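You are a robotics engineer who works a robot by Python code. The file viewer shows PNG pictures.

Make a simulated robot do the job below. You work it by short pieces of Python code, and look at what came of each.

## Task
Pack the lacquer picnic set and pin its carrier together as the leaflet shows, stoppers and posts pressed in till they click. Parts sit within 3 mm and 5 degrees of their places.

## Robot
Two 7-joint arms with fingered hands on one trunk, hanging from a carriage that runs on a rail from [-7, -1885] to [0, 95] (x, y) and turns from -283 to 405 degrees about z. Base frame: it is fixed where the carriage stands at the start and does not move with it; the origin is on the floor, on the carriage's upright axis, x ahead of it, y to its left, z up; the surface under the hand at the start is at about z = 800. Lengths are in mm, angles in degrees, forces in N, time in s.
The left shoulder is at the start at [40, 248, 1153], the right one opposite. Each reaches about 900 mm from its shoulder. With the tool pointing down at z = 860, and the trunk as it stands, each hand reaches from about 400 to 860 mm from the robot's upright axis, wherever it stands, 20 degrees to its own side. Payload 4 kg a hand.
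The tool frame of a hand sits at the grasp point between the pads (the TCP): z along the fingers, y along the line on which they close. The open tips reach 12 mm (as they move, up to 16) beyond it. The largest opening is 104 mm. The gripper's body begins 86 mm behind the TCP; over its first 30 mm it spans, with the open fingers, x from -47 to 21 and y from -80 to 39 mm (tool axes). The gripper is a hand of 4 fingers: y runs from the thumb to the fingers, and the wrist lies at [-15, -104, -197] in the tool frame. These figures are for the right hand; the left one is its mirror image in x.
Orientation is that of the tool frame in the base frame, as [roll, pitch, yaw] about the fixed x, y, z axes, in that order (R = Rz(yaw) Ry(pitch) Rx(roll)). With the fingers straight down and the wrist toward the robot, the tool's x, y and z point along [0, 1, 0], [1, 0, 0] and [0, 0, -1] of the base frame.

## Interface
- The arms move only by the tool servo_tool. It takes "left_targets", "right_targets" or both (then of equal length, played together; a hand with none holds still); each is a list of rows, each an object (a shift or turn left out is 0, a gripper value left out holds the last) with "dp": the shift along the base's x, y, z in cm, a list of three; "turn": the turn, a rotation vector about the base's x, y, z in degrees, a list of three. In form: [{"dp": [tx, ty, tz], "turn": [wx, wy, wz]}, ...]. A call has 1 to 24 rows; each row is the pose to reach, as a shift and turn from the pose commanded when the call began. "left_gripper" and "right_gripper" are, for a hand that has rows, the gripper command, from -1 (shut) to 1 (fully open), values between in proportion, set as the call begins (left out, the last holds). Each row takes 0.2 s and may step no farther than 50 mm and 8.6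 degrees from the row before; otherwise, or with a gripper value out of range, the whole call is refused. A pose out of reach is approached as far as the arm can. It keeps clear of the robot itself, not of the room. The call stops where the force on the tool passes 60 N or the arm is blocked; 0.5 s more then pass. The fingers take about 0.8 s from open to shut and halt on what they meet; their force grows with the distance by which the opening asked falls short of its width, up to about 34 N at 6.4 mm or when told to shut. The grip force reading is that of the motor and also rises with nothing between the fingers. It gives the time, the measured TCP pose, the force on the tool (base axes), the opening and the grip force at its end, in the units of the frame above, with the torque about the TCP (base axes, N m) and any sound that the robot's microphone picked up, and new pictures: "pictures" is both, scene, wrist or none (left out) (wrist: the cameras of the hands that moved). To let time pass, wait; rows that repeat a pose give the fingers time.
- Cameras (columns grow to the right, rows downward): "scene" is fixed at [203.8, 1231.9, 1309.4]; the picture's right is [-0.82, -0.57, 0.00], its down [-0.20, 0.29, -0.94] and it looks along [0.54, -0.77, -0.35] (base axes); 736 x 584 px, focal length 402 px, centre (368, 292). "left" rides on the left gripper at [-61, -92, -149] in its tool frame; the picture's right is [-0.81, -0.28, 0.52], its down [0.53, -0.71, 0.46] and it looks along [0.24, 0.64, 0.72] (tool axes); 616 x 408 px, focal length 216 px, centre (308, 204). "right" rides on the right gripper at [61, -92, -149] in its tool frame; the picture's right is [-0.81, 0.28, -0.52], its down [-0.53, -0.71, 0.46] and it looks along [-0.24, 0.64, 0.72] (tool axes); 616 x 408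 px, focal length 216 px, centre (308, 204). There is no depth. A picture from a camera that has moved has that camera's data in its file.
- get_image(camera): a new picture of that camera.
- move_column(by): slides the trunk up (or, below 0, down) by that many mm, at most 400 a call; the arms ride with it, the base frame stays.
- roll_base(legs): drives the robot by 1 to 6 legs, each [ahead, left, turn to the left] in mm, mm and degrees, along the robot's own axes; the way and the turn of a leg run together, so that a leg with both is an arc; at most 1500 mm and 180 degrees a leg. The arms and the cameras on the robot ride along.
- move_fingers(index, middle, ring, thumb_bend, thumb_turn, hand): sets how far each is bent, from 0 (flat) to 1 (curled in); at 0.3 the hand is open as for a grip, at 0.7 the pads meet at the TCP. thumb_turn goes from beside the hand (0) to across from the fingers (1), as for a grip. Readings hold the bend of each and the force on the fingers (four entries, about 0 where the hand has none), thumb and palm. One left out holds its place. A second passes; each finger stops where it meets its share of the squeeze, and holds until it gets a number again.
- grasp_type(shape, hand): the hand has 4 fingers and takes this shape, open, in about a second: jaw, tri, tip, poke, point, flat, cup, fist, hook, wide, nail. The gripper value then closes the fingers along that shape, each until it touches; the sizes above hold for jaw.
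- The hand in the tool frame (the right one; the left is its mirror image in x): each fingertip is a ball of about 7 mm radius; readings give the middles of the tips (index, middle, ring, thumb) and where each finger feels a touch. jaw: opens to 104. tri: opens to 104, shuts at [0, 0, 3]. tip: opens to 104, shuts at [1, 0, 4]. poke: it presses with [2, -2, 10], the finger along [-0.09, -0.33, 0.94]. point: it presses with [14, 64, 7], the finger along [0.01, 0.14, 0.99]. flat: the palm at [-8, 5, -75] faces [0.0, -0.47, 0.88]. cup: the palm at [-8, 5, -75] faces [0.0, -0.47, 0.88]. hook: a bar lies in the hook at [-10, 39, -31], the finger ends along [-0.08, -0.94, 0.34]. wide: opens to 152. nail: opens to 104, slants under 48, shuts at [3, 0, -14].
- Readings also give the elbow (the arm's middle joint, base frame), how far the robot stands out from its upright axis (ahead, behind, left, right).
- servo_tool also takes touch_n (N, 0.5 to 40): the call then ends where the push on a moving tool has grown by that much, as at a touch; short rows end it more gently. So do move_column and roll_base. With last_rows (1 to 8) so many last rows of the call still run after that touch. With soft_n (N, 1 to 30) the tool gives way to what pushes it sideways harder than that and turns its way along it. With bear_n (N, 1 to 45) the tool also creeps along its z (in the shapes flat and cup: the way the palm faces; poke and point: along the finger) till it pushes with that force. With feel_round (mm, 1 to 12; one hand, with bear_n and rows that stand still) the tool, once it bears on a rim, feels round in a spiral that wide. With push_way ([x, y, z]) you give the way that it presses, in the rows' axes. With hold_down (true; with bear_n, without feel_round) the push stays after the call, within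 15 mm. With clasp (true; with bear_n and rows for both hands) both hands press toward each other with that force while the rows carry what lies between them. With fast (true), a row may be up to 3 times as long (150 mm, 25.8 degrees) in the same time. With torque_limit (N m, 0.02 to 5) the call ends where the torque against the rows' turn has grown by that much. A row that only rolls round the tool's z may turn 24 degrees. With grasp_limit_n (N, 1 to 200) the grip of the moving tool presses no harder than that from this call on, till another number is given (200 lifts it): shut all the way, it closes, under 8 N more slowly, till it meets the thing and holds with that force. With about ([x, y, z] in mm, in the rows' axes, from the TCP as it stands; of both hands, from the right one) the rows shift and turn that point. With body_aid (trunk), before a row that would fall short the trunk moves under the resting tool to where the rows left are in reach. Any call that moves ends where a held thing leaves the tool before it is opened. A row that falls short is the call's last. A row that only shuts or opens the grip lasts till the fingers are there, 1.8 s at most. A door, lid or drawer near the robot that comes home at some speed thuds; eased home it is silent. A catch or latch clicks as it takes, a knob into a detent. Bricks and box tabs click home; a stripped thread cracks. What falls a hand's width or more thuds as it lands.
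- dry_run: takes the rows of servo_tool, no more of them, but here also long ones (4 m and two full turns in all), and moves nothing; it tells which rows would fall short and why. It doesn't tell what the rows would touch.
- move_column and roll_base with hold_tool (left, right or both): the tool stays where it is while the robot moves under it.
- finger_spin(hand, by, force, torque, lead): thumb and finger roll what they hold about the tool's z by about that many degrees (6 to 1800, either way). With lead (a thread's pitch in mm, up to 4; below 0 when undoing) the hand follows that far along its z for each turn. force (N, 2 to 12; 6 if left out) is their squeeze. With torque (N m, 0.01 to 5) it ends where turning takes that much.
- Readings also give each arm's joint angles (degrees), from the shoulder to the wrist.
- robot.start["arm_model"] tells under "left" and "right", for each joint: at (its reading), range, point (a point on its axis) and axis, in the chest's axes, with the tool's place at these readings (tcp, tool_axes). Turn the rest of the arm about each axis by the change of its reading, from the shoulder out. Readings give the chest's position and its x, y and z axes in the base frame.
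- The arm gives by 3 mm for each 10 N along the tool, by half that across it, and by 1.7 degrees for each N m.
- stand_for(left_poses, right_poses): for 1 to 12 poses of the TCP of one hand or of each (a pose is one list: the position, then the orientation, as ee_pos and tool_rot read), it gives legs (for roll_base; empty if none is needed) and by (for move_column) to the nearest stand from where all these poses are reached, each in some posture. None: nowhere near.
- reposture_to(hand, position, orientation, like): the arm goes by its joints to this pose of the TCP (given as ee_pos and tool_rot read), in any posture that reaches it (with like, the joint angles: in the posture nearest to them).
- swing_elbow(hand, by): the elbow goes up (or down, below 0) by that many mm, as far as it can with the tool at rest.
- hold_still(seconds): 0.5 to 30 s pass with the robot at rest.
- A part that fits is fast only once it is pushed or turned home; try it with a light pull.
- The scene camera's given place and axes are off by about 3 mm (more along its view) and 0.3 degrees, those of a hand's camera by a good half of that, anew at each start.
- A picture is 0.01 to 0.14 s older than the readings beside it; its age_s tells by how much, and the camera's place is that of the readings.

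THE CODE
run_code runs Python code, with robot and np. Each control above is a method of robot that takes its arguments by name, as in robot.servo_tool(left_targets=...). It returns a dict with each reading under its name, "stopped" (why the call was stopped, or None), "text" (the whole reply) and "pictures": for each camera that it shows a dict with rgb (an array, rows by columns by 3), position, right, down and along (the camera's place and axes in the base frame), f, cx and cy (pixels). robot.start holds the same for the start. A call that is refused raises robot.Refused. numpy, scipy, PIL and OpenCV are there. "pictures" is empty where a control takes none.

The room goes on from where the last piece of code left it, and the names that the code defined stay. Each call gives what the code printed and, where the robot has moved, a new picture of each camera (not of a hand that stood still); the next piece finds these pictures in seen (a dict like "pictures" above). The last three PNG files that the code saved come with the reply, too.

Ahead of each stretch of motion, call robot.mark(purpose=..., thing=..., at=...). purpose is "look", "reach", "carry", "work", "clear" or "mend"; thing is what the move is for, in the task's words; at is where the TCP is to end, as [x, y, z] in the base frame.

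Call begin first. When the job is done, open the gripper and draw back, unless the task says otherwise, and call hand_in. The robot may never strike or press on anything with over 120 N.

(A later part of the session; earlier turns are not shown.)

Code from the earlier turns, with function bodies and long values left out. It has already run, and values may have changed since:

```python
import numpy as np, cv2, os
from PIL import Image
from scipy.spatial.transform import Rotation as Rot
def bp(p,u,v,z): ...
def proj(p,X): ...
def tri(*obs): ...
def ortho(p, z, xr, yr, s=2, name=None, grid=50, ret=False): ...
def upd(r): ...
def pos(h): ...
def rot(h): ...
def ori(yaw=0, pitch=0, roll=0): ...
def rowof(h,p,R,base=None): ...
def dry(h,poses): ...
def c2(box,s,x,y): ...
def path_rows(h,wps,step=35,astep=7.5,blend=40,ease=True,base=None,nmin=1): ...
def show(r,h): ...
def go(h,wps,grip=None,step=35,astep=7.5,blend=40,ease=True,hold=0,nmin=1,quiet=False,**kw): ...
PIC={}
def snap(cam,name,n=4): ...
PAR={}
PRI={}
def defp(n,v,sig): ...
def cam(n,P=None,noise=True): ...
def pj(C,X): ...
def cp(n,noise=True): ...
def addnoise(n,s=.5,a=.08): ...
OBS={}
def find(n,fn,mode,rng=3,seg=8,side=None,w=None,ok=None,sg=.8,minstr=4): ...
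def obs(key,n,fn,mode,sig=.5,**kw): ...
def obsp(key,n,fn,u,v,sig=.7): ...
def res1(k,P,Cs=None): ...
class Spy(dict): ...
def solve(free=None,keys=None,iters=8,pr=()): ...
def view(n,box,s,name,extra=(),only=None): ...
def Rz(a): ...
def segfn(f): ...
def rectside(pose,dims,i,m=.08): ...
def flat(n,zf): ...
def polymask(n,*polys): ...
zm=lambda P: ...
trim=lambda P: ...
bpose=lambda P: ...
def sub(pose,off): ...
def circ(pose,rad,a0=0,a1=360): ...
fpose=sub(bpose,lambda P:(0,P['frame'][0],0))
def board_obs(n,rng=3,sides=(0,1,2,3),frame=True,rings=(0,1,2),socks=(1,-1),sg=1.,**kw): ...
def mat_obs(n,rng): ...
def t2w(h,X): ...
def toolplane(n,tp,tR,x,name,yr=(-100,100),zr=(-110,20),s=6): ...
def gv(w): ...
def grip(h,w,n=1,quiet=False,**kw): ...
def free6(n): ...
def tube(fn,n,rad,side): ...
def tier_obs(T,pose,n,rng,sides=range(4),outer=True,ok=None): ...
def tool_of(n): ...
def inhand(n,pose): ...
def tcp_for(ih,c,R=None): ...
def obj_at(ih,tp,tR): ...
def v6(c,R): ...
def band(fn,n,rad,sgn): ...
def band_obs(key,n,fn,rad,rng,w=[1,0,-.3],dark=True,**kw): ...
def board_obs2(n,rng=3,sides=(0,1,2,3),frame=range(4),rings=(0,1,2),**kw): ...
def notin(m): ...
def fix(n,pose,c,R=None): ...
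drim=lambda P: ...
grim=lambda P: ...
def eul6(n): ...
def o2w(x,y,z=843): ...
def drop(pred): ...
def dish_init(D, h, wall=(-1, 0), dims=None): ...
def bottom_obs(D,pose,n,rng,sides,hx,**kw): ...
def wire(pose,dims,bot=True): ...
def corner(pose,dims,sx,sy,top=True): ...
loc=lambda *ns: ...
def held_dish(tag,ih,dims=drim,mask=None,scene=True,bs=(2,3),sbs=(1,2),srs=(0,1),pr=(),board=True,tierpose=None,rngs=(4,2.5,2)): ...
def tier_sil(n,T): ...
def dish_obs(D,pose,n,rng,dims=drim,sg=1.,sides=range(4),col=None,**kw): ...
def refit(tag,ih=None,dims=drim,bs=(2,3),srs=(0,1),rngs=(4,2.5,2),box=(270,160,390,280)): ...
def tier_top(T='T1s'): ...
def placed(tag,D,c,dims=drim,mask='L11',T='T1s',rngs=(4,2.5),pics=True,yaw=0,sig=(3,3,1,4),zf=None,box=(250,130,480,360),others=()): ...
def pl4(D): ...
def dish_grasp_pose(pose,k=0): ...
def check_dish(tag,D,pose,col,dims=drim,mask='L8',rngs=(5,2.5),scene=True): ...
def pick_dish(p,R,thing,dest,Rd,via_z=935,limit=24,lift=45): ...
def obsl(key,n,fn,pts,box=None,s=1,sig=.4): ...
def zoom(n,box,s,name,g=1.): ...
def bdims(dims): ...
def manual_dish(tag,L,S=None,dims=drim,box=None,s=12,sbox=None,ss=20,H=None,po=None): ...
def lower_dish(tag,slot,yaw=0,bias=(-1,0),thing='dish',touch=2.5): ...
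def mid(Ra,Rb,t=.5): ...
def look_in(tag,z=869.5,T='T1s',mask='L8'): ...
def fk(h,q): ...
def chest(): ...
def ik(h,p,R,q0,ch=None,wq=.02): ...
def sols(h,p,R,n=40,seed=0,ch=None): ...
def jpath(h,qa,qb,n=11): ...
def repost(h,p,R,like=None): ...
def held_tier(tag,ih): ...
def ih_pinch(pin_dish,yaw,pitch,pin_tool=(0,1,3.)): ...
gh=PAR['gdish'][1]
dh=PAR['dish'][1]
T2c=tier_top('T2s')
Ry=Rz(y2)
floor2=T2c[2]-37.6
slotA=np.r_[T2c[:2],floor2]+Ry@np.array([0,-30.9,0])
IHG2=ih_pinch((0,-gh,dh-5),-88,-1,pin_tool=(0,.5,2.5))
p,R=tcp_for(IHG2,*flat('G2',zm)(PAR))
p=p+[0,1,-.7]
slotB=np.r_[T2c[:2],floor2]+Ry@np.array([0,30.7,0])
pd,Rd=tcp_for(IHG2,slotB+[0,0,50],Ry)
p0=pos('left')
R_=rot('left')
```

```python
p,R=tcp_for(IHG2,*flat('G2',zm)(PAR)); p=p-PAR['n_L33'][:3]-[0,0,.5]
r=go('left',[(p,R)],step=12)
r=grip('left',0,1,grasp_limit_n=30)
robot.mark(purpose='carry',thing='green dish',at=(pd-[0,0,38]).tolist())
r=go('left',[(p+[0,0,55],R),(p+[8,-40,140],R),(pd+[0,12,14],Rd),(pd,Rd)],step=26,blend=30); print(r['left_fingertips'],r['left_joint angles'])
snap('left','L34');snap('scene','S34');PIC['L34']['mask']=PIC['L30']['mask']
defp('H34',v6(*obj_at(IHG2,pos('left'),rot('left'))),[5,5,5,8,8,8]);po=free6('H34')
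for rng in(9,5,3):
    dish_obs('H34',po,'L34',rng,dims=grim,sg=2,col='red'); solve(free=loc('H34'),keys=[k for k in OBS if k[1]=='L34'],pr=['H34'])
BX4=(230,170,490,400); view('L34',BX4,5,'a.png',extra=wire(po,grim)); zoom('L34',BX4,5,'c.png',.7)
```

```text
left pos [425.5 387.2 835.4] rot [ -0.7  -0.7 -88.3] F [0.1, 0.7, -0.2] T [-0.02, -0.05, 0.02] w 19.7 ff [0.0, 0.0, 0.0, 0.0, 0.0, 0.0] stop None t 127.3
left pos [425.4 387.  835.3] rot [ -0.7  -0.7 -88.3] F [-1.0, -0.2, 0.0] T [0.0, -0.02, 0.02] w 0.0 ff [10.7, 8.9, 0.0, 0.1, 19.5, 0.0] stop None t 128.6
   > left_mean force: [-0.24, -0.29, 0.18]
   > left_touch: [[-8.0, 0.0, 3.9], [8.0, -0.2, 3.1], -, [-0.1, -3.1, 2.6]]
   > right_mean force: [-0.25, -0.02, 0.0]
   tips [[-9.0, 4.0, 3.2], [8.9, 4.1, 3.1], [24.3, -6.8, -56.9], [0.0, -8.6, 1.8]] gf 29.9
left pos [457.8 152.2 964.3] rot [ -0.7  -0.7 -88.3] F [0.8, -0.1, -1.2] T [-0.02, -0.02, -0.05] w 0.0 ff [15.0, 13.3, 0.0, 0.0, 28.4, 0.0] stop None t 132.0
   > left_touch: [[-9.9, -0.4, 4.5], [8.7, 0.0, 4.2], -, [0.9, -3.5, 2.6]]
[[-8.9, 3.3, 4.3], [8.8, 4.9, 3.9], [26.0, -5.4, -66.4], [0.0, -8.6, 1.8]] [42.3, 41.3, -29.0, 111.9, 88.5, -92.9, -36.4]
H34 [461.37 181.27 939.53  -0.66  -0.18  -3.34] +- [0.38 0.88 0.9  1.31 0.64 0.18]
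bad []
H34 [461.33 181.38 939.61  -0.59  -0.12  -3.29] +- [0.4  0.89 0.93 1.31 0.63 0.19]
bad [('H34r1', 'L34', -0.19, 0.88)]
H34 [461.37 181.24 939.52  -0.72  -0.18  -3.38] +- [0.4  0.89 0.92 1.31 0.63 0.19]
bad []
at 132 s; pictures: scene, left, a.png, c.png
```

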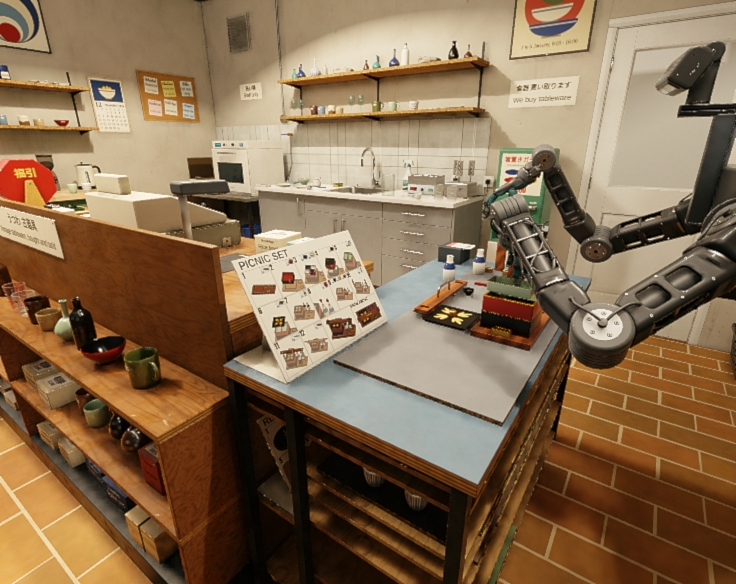

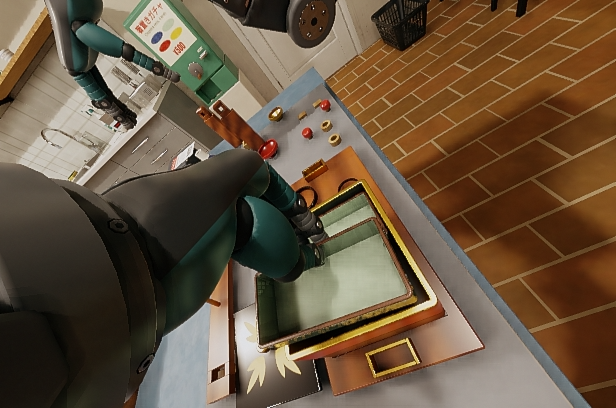

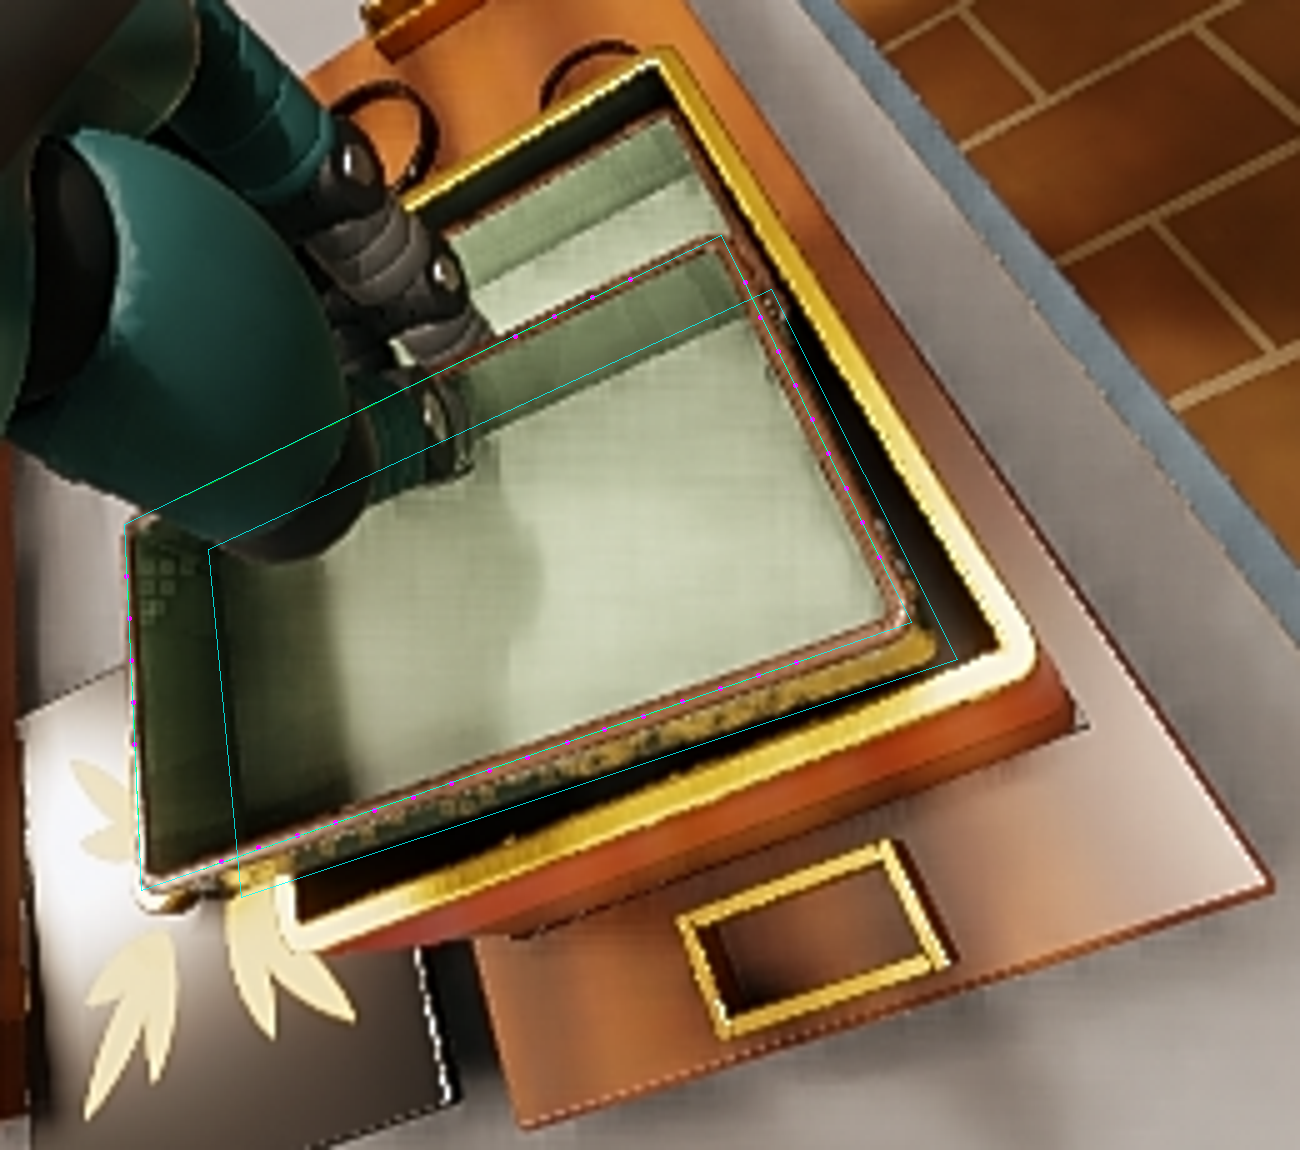

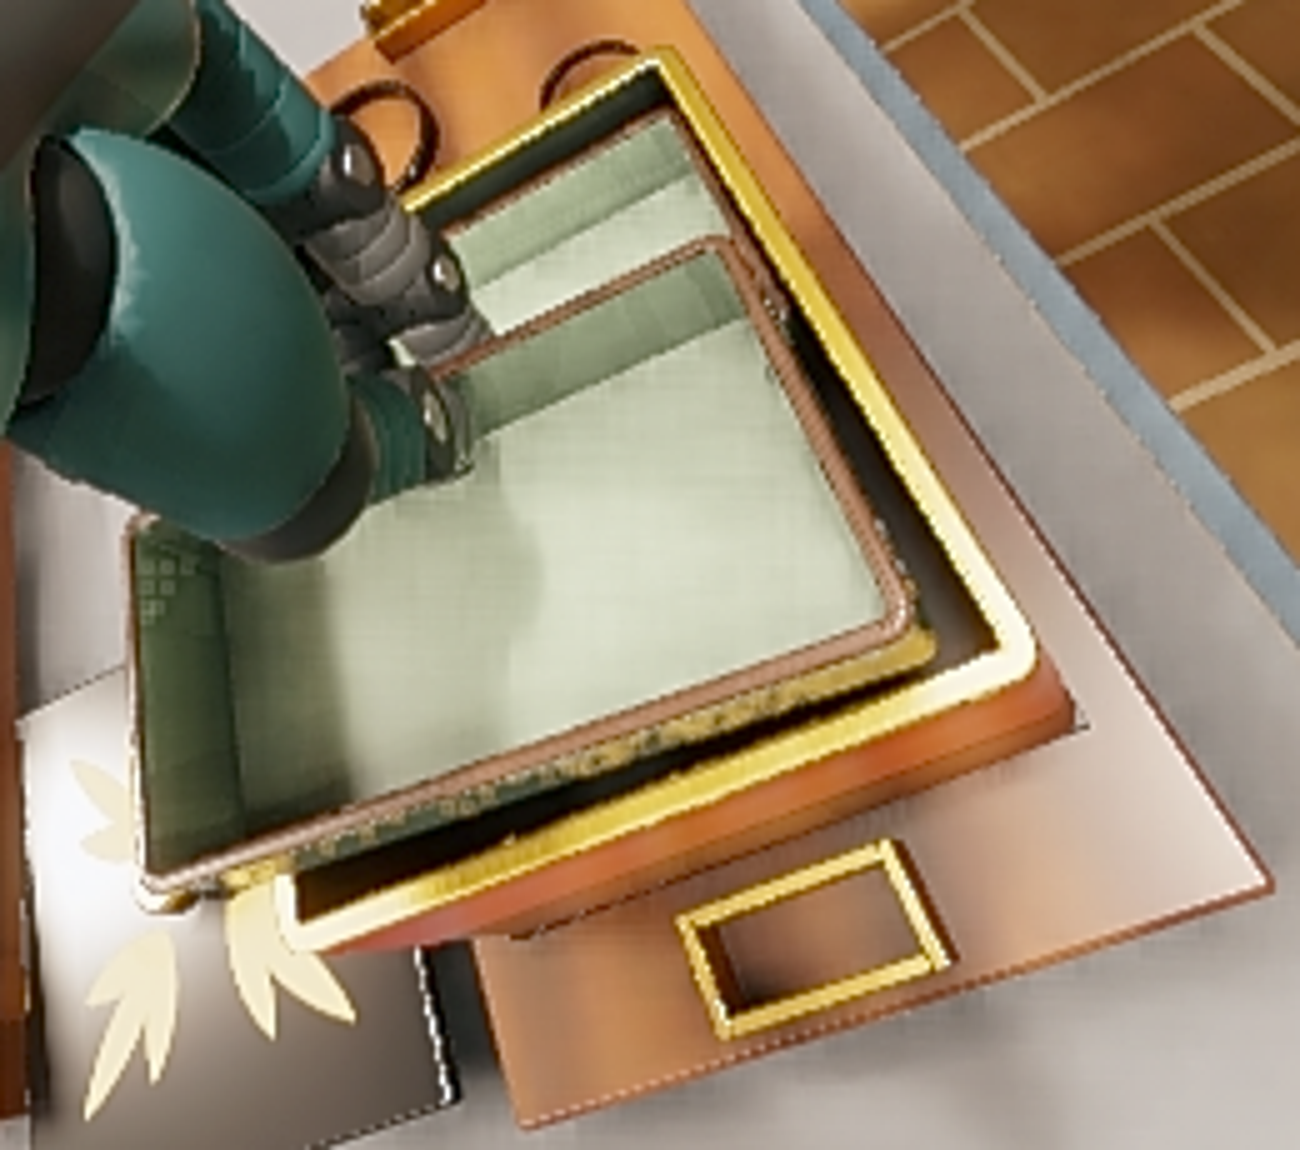

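```python
obsl('H34b1','L34',rectside(po,bdims(grim),1),[(330,865),(600,772),(900,672)],BX4,5)
dm=cv2.fillPoly(np.zeros((408,616),np.uint8),[np.array([(250,268),(374,212),(398,258),(420,302),(280,352),(252,352)],np.int32)],1)>0
defp('sk',[149.5,21.0,7.7,3.0,17.],[2,2,1,1,3])  # offset, inner half x, inner half y, wall, height
def sockpose(s_): return sub(bpose,lambda P:(0,s_*P['sk'][0],0))
def sock_obs(n,s_,rng,sides=range(4),**kw):
    for i in sides: obs(f'sk{s_}_{i}',n,rectside(sockpose(s_),lambda P:(P['sk'][1]+P['sk'][3]/2,P['sk'][2]+P['sk'][3]/2,P['sk'][4]),i,.12),'ridge',w=[0,1,0],rng=rng,sg=1.6,minstr=3,seg=8,**kw)
drop(lambda k:k[0].startswith('Bsock')); PRI['sk'][1][3]=1e-4
for rng in(5,2.5):
    tier_obs('T2s',free6('T2s'),'L34',rng,ok=notin(dm))
    obs('matnear','L34',segfn(lambda P:((P['mat'][0],-300,zm(P)),(P['mat'][0],350,zm(P)))),'dn',side=(-1,0,0),w=[1,0,0],rng=rng,seg=15)
    board_obs2('L34',rng*.6,sides=(3,),frame=(),rings=(),ok=lambda uv,X:(uv[:,1]<163)&(uv[:,0]>328)|(uv[:,0]<300))
    for n in('L34','L30','L7','L0'): sock_obs(n,1,rng)
    for n in('R0',): sock_obs(n,-1,rng*.6)
    solve(free=None if rng<3 else loc('L34','H34','sk'),pr=['H34','T2s','T1s','sk','B','n_L34','n_L30','n_L31','n_L32','c_left'] if rng<3 else [])
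print(tier_top('T2s'),fpose(PAR)[0])
view('L34',BX4,5,'a.png',extra=wire(po,grim))
```

```text
bad [('sk1_1', 'L34', -0.82, 0.82), ('sk1_1', 'L30', -2.26, 2.26), ('sk1_3', 'L30', 1.52, 1.52)]
H34 [461.5  180.92 939.85  -0.58  -0.13  -3.25] +- [0.33 0.38 0.78 0.48 0.41 0.16]
T2s [459.77 149.97 877.84   0.    -0.15  -0.42] +- [0.24 0.25 0.54 0.12 0.15 0.09]
T1s [459.98 148.55 833.36   0.    -0.08  -0.05] +- [0.19 0.21 0.53 0.1  0.09 0.05]
sk [149.46  20.44   7.4    3.    14.96] +- [0.19 0.11 0.05 0.   0.7 ]
B [460.3   83.52  -0.   833.27] +- [0.21 0.23 0.05 0.65]
n_L34 [-0.01 -0.08  0.28  0.    0.03  0.07] +- [0.22 0.24 0.34 0.07 0.06 0.05]
n_L30 [-0.06 -0.37 -0.88 -0.    0.04  0.04] +- [0.22 0.22 0.29 0.07 0.06 0.05]
n_L31 [-0.44  0.4   0.38 -0.01 -0.01  0.01] +- [0.22 0.26 0.26 0.07 0.08 0.07]
n_L32 [ 0.76 -1.07  0.87  0.03 -0.   -0.03] +- [0.22 0.25 0.28 0.08 0.08 0.07]
c_left [-0.5  -1.85  0.85  0.   -0.2  -0.01  0.    0.  ] +- [0.37 0.36 0.41 0.03 0.03 0.03 0.   0.  ]
bad [('Bside3', 'R0', -1.42, 1.46), ('Bring0a', 'L5', 0.59, 0.95), ('Bring0a', 'L6', 0.6, 0.98), ('H12r0', 'S12', -0.84, 0.84), ('Bring0a', 'L12', 0.49, 1.05), ('DW1r3', 'L15', 0.55, 1.16), ('Bring1a', 'L16', 0.4, 0.95), ('T1sout0', 'L19', 0.94, 1.35), ('T1sin1', 'L19', 0.27, 0.85), ('G1r0', 'L15', 0.42, 1.47), ('T1sin2', 'L22', -0.07, 1.07), ('Bring0a', 'L28', 0.55, 0.88), ('T2srim2', 'L29', 0.8, 0.8), ('T2srim2', 'S30', 0.99, 0.99), ('Bside1', 'L30', 0.99, 0.99)]
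[459.6 150.  926.3] [460.3 149.  833.3]
at 132 s; pictures: a.png
```

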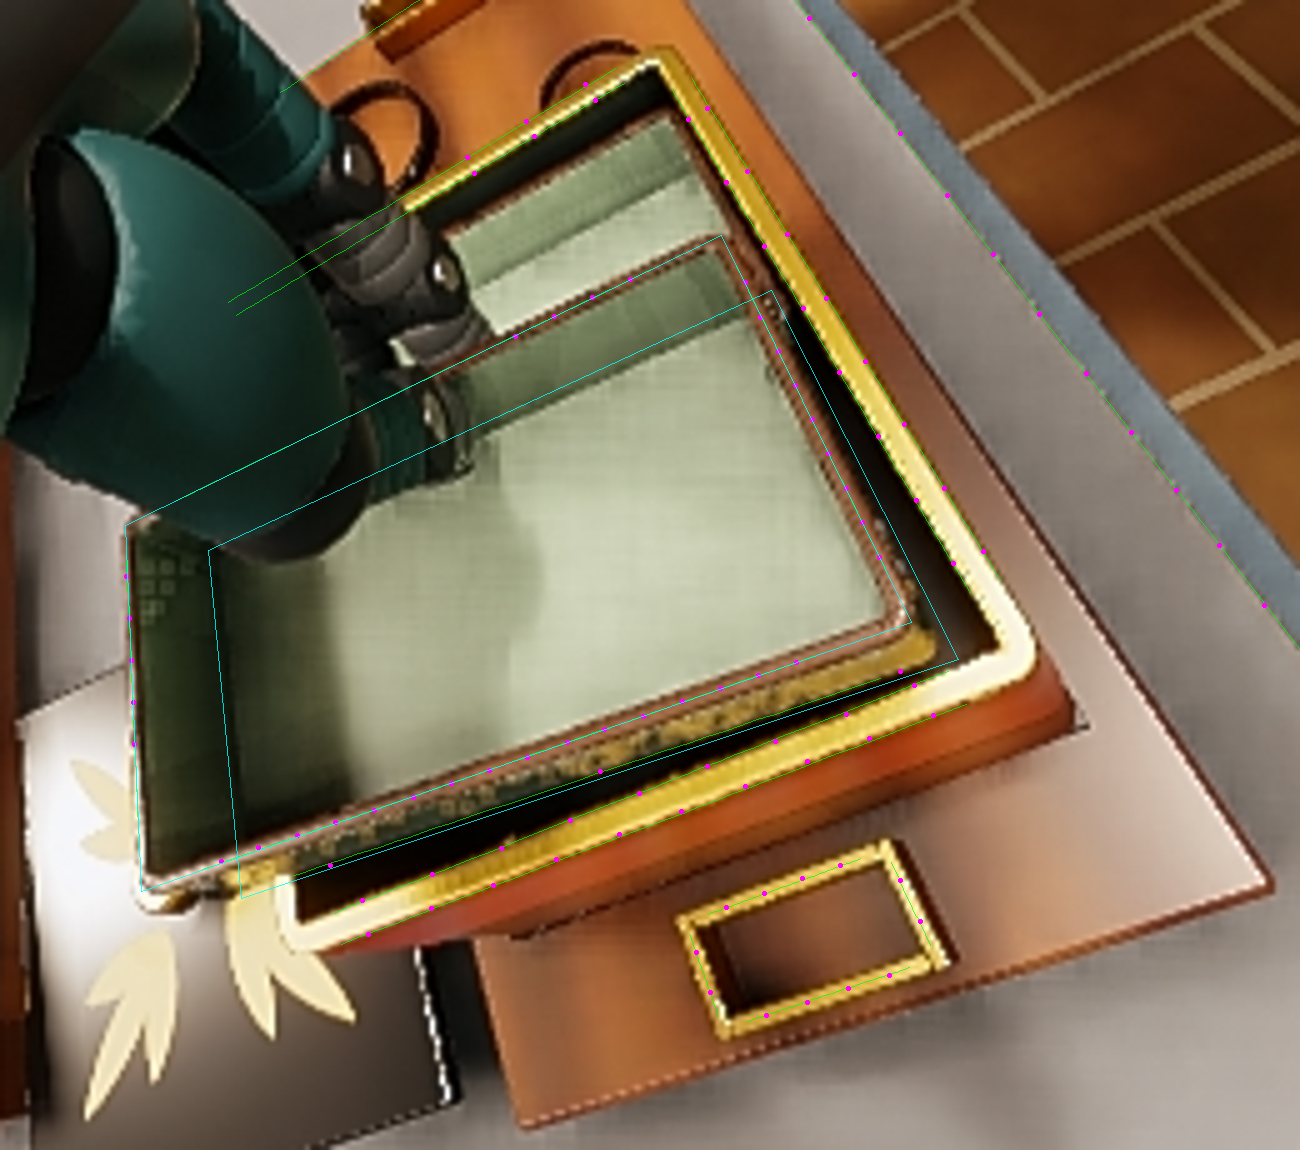

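```python
import inspect
T2c=tier_top('T2s'); floor2=T2c[2]-37.6
print(T2c,floor2,PAR['H34'],pos('left'))
```

```text
[459.6 150.  926.3] 888.6865501673761 [461.5 180.9 939.8  -0.6  -0.1  -3.2] [457.8 152.2 964.3]
at 132 s; pictures: none, as the robot has not moved
```

```python
slotB=np.array([T2c[0]+0.2,T2c[1]+30.7,floor2])
p,R=fix('L34',free6('H34'),slotB,Rz(-0.7))
print(p,R.as_euler('xyz',degrees=True),pos('left'),rot('left').as_euler('xyz',degrees=True))
robot.mark(purpose='carry',thing='second green dish',at=list(map(float,p+[0,0,12])))
r=go('left',[(p+[0,0,43],R),(p+[0,0,22],R),(p+[0,0,8],R)],step=4,touch_n=1.5)
print(pos('left')-p)
snap('left','L35');snap('scene','S35')
zoom('L35',(130,60,480,400),3,'a.png')
```

```text
[457.5 151.6 912.9] [179.7   0.1   4.2] [457.8 152.2 964.3] [179.1   0.    1.7]
left pos [456.9 150.9 925.3] rot [ -0.6  -0.5 -85.9] F [-0.1, -0.3, 1.4] T [-0.04, 0.02, 0.01] w 0.0 ff [17.5, 13.4, 0.1, 0.0, 29.0, 0.0] stop stopped in row 12 (left hand): the force on the tool changed by as much as was asked; the commanded pose now lies on the row's line, as far along as the tool got t 134.9
   > left_touch: [[-9.0, -1.1, 5.0], [9.9, -0.2, 4.2], -, [-0.1, -2.7, 3.3]]
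[-0.6 -0.7 12.4]
at 135 s; pictures: scene, left, a.png
```

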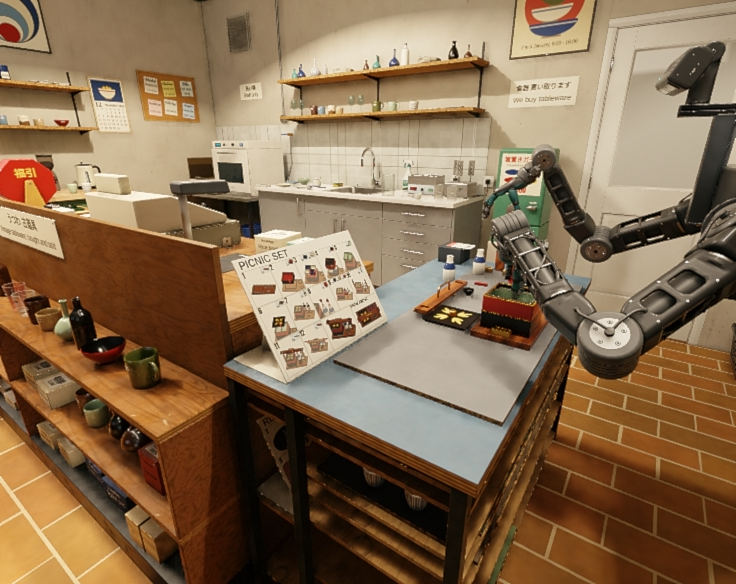

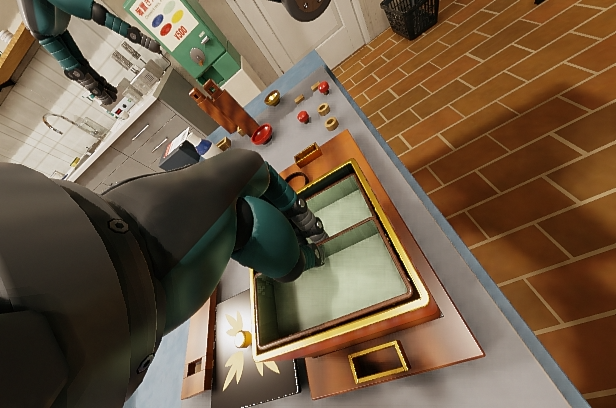

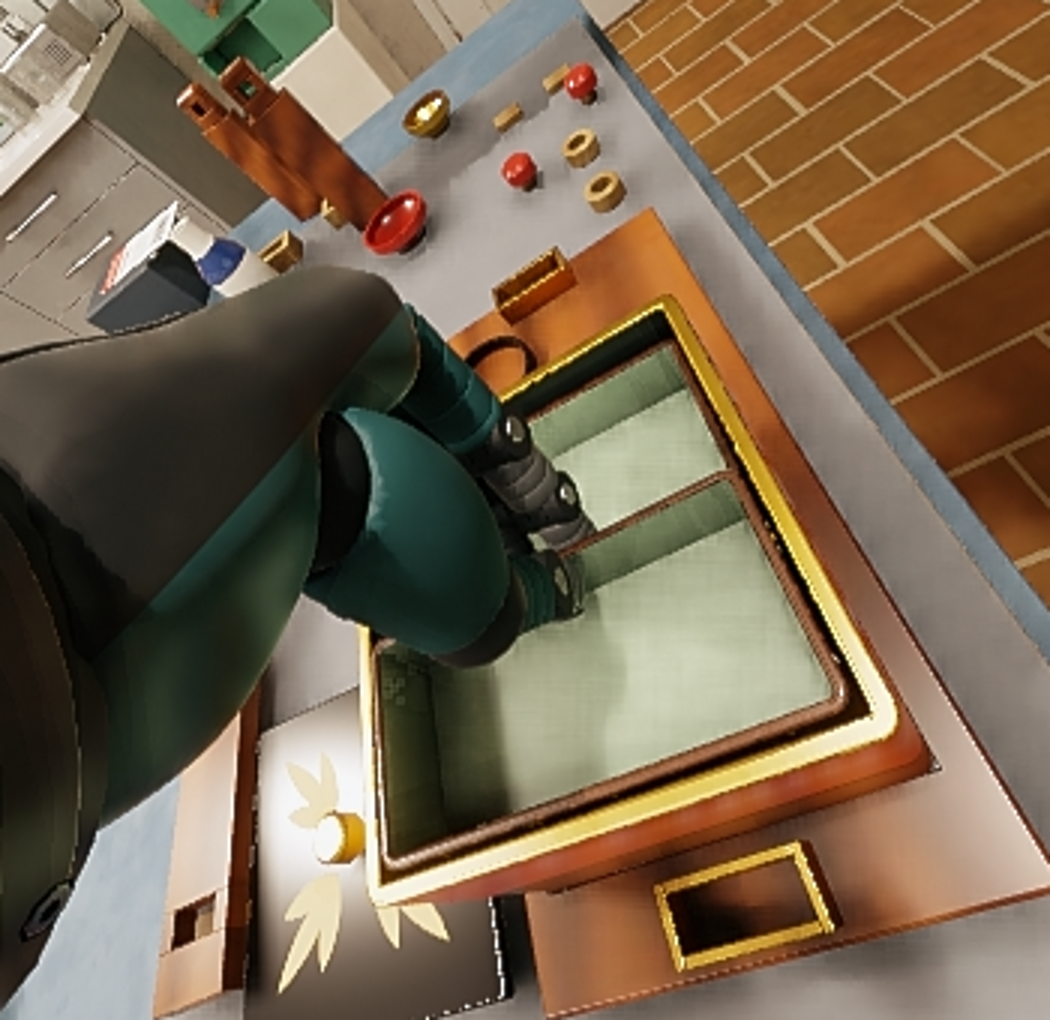

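```python
robot.mark(purpose='clear',thing='second green dish',at=list(map(float,pos('left'))))
r=grip('left',14)
print(r.get('sound'), [k for k in r if 'sound' in k])
look_in('36',floor2+PAR['gdish'][-1] if 'gdish' in PAR else floor2+30,'T2s','L29')
print([k for k in PAR if not k.startswith('n_')])
zoom('L36',(220,130,480,400),4,'b.png')
```

```text
left pos [456.9 150.9 925.1] rot [ -0.5  -0.4 -85.9] F [0.5, 0.4, -0.2] T [-0.01, -0.01, -0.02] w 16.1 ff [0.0, 0.0, 0.1, 0.0, 0.0, 0.0] stop None t 136.2
   > left_mean force: [-0.11, 0.06, 0.41]
   > right_mean force: [-0.11, -0.08, -0.24]
   tips [[-8.9, 14.3, 4.3], [8.3, 15.4, 2.8], [24.8, -6.8, -55.5], [0.0, -14.6, 2.9]] gf 0.0
None []
n_L36 [-0.28  0.26 -0.83 -0.01  0.02  0.01] +- [0.12 0.12 0.25 0.08 0.08 0.07]
bad []
['c_left', 'c_right', 'c_scene', 'zmat', 'tier', 'T1', 'T2', 'mat', 'B', 'bdim', 'frame', 'ring', 'cring', 'sock', 'tr', 'H1', 'rw', 'H1b', 'H1c', 'dish', 'gdish', 'DB1', 'DW1', 'DB2', 'G1', 'G2', 'DW2', 'DB1b', 'T1s', 'dwall', 'H2', 'H12', 'P1', 'H16', 'H19', 'H22', 'P2', 'P3', 'H26', 'H27', 'H28', 'H30', 'T2s', 'H34', 'sk']
at 136 s; pictures: scene, left, a.png, b.png
```

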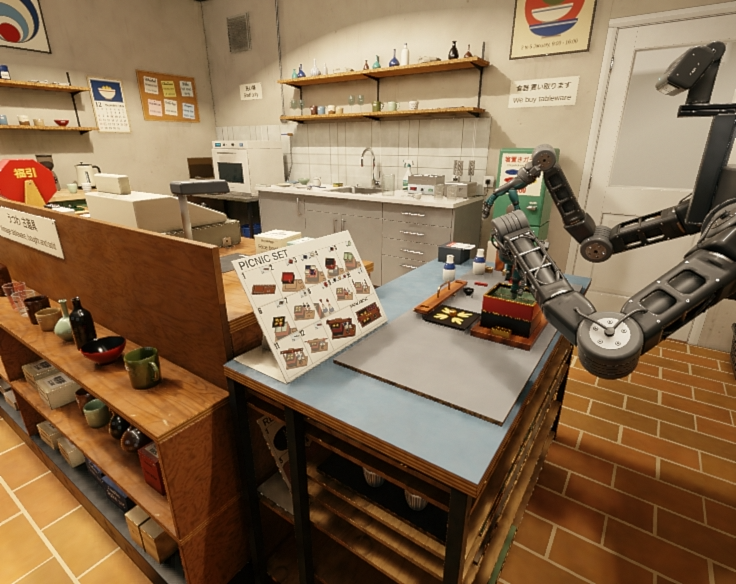

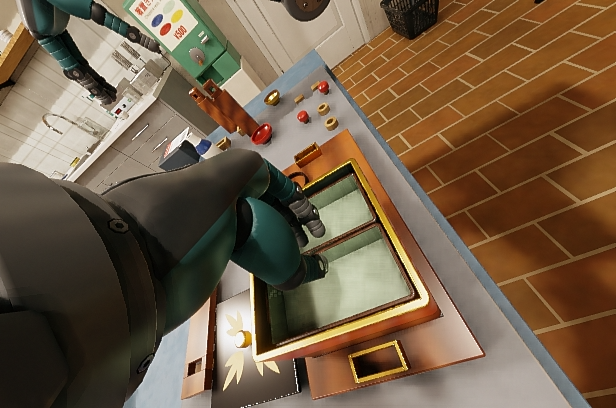

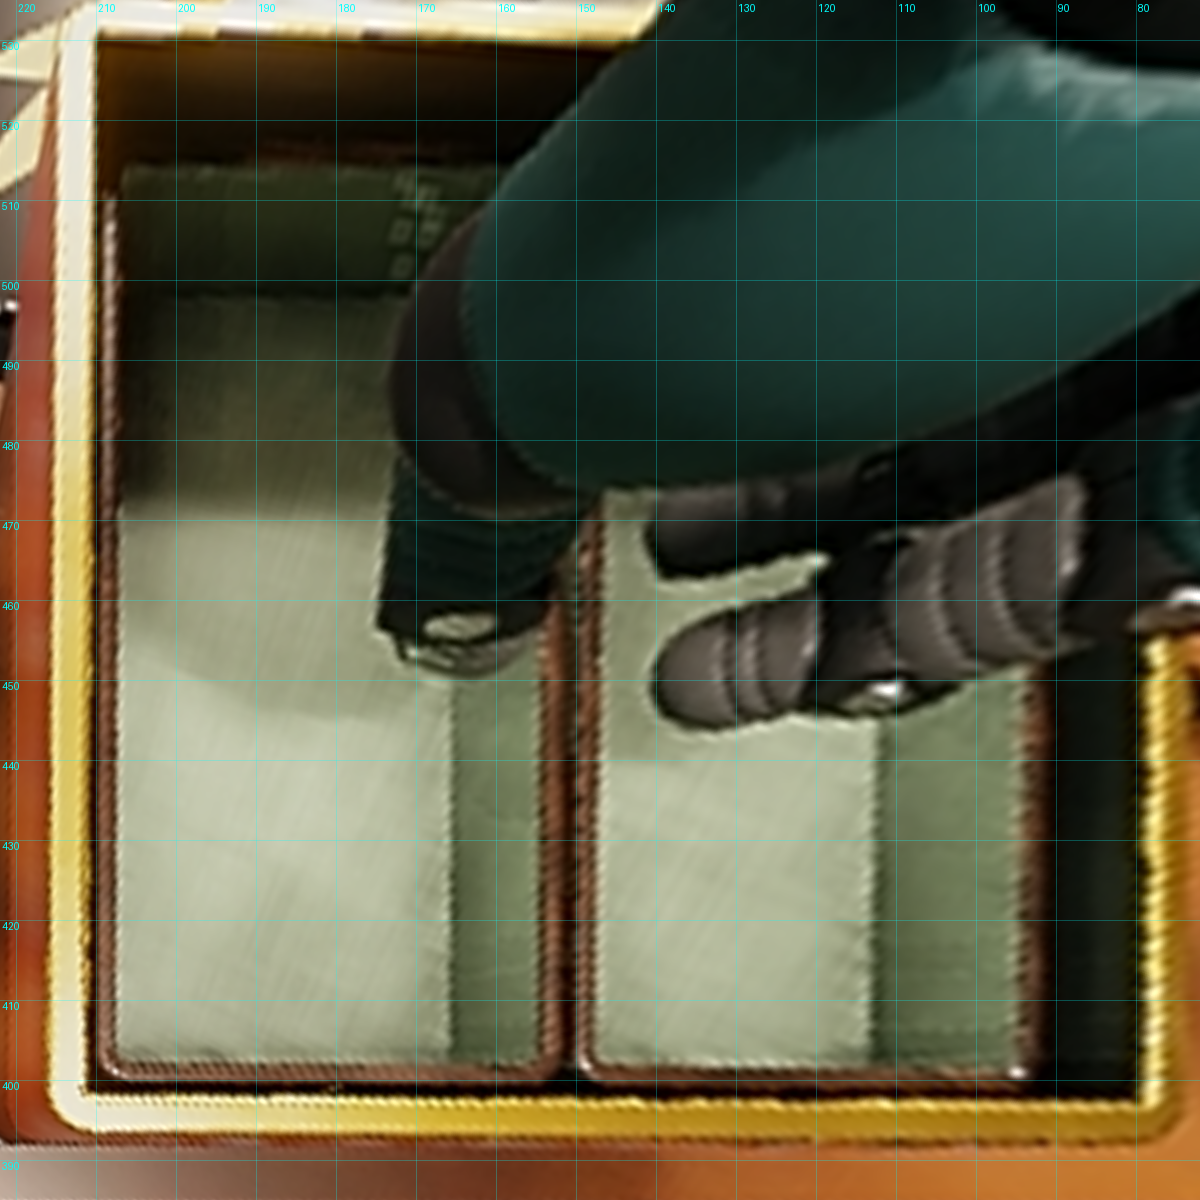

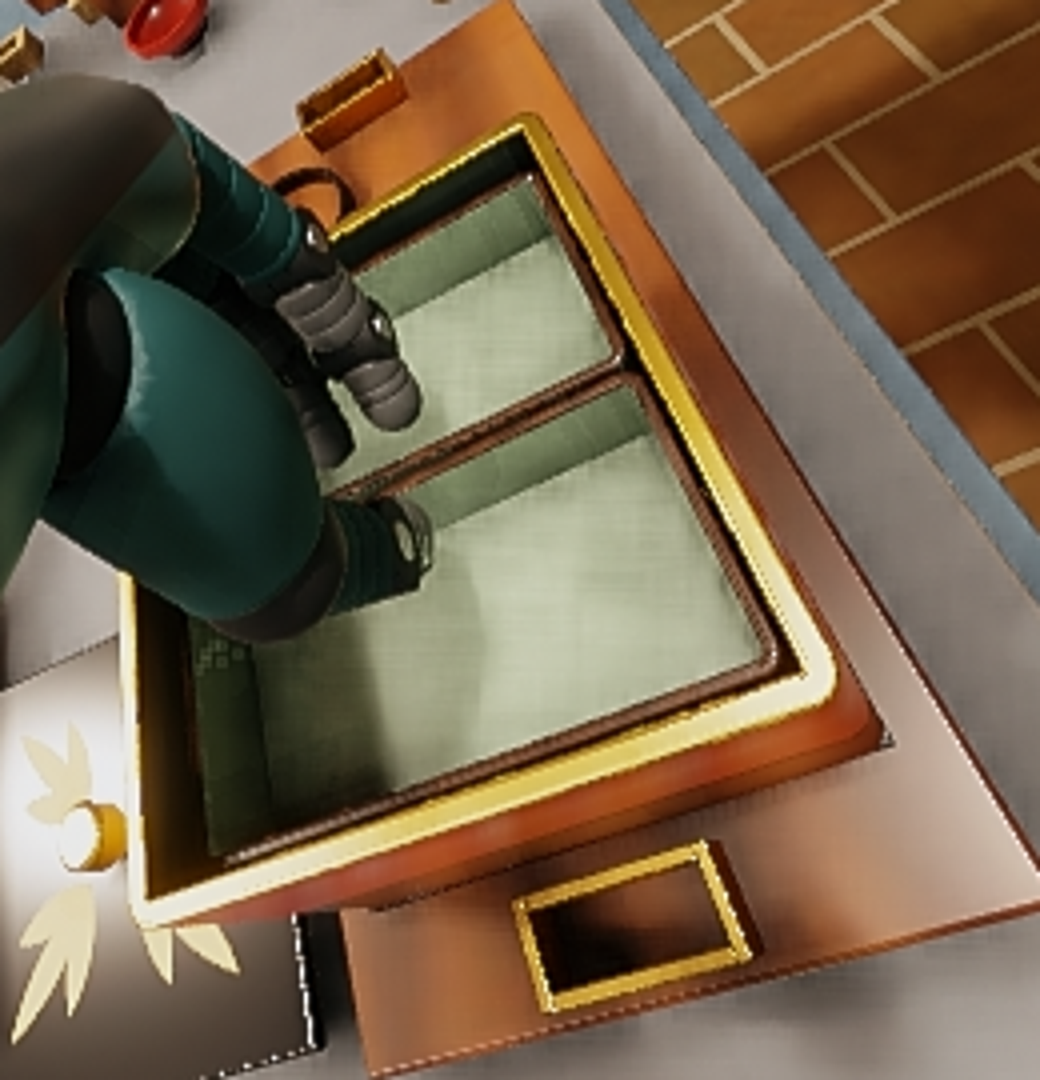

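```python
print(PAR['gdish'],PAR['dish'],PAR['tier'],PAR['T2s'])
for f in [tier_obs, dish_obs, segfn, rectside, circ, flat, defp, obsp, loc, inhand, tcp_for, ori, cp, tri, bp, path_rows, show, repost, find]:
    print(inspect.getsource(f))
ims=[ortho(cp(n),822,(540,720),(80,260),3,grid=20) for n in ['L7','L8','L25','L28','L29','L30']]
W=Image.new('RGB',(540*3,540*2))
for i,I in enumerate(ims): W.paste(I,((i%3)*540,(i//3)*540))
W.save('a.png')
for n in PIC: 
    if n[0]=='L' and 'tp' in PIC[n]: print(n,np.round(PIC[n]['position']),end='; ')
```

```text
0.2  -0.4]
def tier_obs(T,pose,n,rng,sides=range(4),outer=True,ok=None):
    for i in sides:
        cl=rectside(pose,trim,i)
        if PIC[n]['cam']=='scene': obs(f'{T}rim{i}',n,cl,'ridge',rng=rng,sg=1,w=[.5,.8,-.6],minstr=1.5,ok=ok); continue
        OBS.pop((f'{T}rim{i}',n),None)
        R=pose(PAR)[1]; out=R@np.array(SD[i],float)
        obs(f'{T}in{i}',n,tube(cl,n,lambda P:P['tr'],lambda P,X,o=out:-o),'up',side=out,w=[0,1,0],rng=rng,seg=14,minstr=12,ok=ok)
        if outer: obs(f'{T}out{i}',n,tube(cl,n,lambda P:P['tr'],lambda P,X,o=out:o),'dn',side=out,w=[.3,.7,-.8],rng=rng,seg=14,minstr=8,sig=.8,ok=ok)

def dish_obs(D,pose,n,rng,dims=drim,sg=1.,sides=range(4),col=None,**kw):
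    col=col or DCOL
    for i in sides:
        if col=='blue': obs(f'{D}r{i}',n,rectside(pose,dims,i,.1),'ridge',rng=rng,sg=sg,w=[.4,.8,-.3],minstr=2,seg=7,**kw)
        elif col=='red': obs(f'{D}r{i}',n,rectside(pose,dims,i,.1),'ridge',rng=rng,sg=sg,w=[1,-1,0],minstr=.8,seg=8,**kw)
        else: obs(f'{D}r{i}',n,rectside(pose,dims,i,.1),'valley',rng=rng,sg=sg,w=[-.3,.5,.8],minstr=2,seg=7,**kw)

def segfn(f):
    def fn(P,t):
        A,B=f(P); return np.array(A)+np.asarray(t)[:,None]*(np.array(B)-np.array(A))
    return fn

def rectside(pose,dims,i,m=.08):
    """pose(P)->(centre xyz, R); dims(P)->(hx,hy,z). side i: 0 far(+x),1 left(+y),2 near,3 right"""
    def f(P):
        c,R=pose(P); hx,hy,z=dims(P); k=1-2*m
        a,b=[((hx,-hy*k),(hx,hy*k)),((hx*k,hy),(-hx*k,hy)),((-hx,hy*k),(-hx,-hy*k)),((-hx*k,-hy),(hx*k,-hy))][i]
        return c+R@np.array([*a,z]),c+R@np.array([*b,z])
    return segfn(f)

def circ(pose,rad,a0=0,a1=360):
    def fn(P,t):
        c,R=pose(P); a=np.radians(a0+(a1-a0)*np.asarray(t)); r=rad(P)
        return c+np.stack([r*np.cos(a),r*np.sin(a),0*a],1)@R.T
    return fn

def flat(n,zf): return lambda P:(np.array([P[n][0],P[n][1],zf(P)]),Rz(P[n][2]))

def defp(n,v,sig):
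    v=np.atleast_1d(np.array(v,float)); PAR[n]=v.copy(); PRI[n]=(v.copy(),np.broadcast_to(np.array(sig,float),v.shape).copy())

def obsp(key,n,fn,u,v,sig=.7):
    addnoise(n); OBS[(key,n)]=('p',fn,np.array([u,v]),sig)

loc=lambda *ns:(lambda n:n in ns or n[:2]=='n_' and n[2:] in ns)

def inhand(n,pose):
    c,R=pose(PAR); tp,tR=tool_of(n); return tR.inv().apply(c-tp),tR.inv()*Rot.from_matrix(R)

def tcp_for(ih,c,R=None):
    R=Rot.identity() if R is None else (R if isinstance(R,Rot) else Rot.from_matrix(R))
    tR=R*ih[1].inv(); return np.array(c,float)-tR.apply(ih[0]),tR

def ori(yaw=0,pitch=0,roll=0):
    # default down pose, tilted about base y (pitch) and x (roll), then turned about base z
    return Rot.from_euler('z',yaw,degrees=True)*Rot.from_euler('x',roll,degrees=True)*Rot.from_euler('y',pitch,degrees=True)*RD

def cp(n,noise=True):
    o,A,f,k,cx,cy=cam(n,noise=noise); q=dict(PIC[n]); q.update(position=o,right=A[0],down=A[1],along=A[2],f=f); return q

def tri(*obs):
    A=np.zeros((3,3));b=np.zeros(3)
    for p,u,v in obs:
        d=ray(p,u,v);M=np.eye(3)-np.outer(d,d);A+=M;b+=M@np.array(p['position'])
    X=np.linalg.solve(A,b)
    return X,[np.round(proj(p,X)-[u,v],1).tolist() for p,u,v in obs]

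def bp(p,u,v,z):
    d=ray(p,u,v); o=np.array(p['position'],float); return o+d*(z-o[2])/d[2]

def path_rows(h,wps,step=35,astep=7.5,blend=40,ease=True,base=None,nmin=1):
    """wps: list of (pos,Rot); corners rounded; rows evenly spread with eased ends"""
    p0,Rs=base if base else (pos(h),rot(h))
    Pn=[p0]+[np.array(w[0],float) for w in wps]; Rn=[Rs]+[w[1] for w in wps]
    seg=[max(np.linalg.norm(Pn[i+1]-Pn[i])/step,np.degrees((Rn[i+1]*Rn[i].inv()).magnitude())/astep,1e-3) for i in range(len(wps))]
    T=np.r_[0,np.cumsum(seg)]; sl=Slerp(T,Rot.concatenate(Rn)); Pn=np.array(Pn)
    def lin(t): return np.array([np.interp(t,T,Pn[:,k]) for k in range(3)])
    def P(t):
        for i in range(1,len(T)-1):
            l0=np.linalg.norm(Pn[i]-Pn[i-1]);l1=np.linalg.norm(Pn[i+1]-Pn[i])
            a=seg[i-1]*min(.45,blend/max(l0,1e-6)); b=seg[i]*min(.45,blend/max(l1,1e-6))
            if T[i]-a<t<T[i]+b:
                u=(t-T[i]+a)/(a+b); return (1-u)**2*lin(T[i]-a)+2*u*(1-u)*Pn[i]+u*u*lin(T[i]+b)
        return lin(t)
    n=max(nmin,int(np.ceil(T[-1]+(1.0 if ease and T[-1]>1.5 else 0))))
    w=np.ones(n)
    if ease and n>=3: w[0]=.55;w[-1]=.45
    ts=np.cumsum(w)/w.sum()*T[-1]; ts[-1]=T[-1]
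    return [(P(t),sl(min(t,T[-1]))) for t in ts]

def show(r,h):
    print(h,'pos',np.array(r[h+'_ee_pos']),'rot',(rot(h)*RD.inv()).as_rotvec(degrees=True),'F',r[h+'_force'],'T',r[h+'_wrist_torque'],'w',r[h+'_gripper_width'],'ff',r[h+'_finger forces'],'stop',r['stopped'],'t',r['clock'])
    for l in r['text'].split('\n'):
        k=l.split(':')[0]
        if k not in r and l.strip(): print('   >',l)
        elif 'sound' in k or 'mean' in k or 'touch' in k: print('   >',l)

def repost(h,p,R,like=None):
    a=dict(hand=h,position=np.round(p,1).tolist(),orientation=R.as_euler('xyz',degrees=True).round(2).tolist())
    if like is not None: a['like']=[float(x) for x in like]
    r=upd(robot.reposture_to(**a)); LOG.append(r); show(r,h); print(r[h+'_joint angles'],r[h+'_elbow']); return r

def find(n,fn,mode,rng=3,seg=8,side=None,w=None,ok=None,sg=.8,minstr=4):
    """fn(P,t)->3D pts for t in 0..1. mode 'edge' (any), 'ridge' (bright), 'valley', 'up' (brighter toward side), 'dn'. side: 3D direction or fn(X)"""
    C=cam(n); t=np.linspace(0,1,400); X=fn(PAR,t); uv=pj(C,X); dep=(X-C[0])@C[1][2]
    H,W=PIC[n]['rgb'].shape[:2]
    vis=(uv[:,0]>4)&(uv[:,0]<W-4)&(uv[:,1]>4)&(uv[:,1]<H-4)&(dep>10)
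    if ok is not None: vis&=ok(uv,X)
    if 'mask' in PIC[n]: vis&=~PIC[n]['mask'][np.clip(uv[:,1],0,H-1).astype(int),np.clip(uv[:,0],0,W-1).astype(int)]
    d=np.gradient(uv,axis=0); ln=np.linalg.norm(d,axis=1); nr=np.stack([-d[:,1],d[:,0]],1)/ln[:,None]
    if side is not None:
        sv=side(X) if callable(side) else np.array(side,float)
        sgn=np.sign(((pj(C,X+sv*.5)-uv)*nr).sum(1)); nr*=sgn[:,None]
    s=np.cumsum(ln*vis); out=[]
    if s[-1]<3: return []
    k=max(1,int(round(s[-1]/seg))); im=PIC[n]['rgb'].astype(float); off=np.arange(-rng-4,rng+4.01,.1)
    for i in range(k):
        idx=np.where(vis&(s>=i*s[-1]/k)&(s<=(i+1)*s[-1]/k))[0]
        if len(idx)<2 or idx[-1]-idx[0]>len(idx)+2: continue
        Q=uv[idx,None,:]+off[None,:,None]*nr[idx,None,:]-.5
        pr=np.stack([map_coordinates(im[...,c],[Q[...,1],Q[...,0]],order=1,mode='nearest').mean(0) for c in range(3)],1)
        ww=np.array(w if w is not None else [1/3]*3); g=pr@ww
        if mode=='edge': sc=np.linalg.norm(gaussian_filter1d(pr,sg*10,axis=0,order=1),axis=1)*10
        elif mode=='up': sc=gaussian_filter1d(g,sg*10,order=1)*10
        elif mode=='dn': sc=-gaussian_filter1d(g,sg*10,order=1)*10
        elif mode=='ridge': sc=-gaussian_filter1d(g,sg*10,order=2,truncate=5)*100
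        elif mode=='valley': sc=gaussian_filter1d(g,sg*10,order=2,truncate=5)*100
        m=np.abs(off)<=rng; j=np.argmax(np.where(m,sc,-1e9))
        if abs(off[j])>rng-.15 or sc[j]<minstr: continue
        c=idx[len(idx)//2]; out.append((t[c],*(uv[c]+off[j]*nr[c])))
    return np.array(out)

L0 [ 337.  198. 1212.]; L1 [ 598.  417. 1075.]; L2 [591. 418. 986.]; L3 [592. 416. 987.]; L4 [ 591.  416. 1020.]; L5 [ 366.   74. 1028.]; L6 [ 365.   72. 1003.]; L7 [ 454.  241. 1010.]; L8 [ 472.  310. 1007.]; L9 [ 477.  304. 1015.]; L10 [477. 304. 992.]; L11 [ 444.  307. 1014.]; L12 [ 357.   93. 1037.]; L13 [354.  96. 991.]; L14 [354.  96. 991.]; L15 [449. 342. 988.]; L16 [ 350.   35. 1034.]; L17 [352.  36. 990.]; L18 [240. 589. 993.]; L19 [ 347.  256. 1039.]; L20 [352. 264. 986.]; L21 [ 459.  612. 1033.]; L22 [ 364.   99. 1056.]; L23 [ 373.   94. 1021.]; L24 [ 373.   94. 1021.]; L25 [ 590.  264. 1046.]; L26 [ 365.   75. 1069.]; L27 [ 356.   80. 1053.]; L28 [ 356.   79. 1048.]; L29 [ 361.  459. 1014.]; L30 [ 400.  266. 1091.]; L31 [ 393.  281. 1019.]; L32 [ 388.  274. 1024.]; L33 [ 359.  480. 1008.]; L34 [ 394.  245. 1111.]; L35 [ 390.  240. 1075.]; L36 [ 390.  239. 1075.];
at 136 s; pictures: a.png
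```

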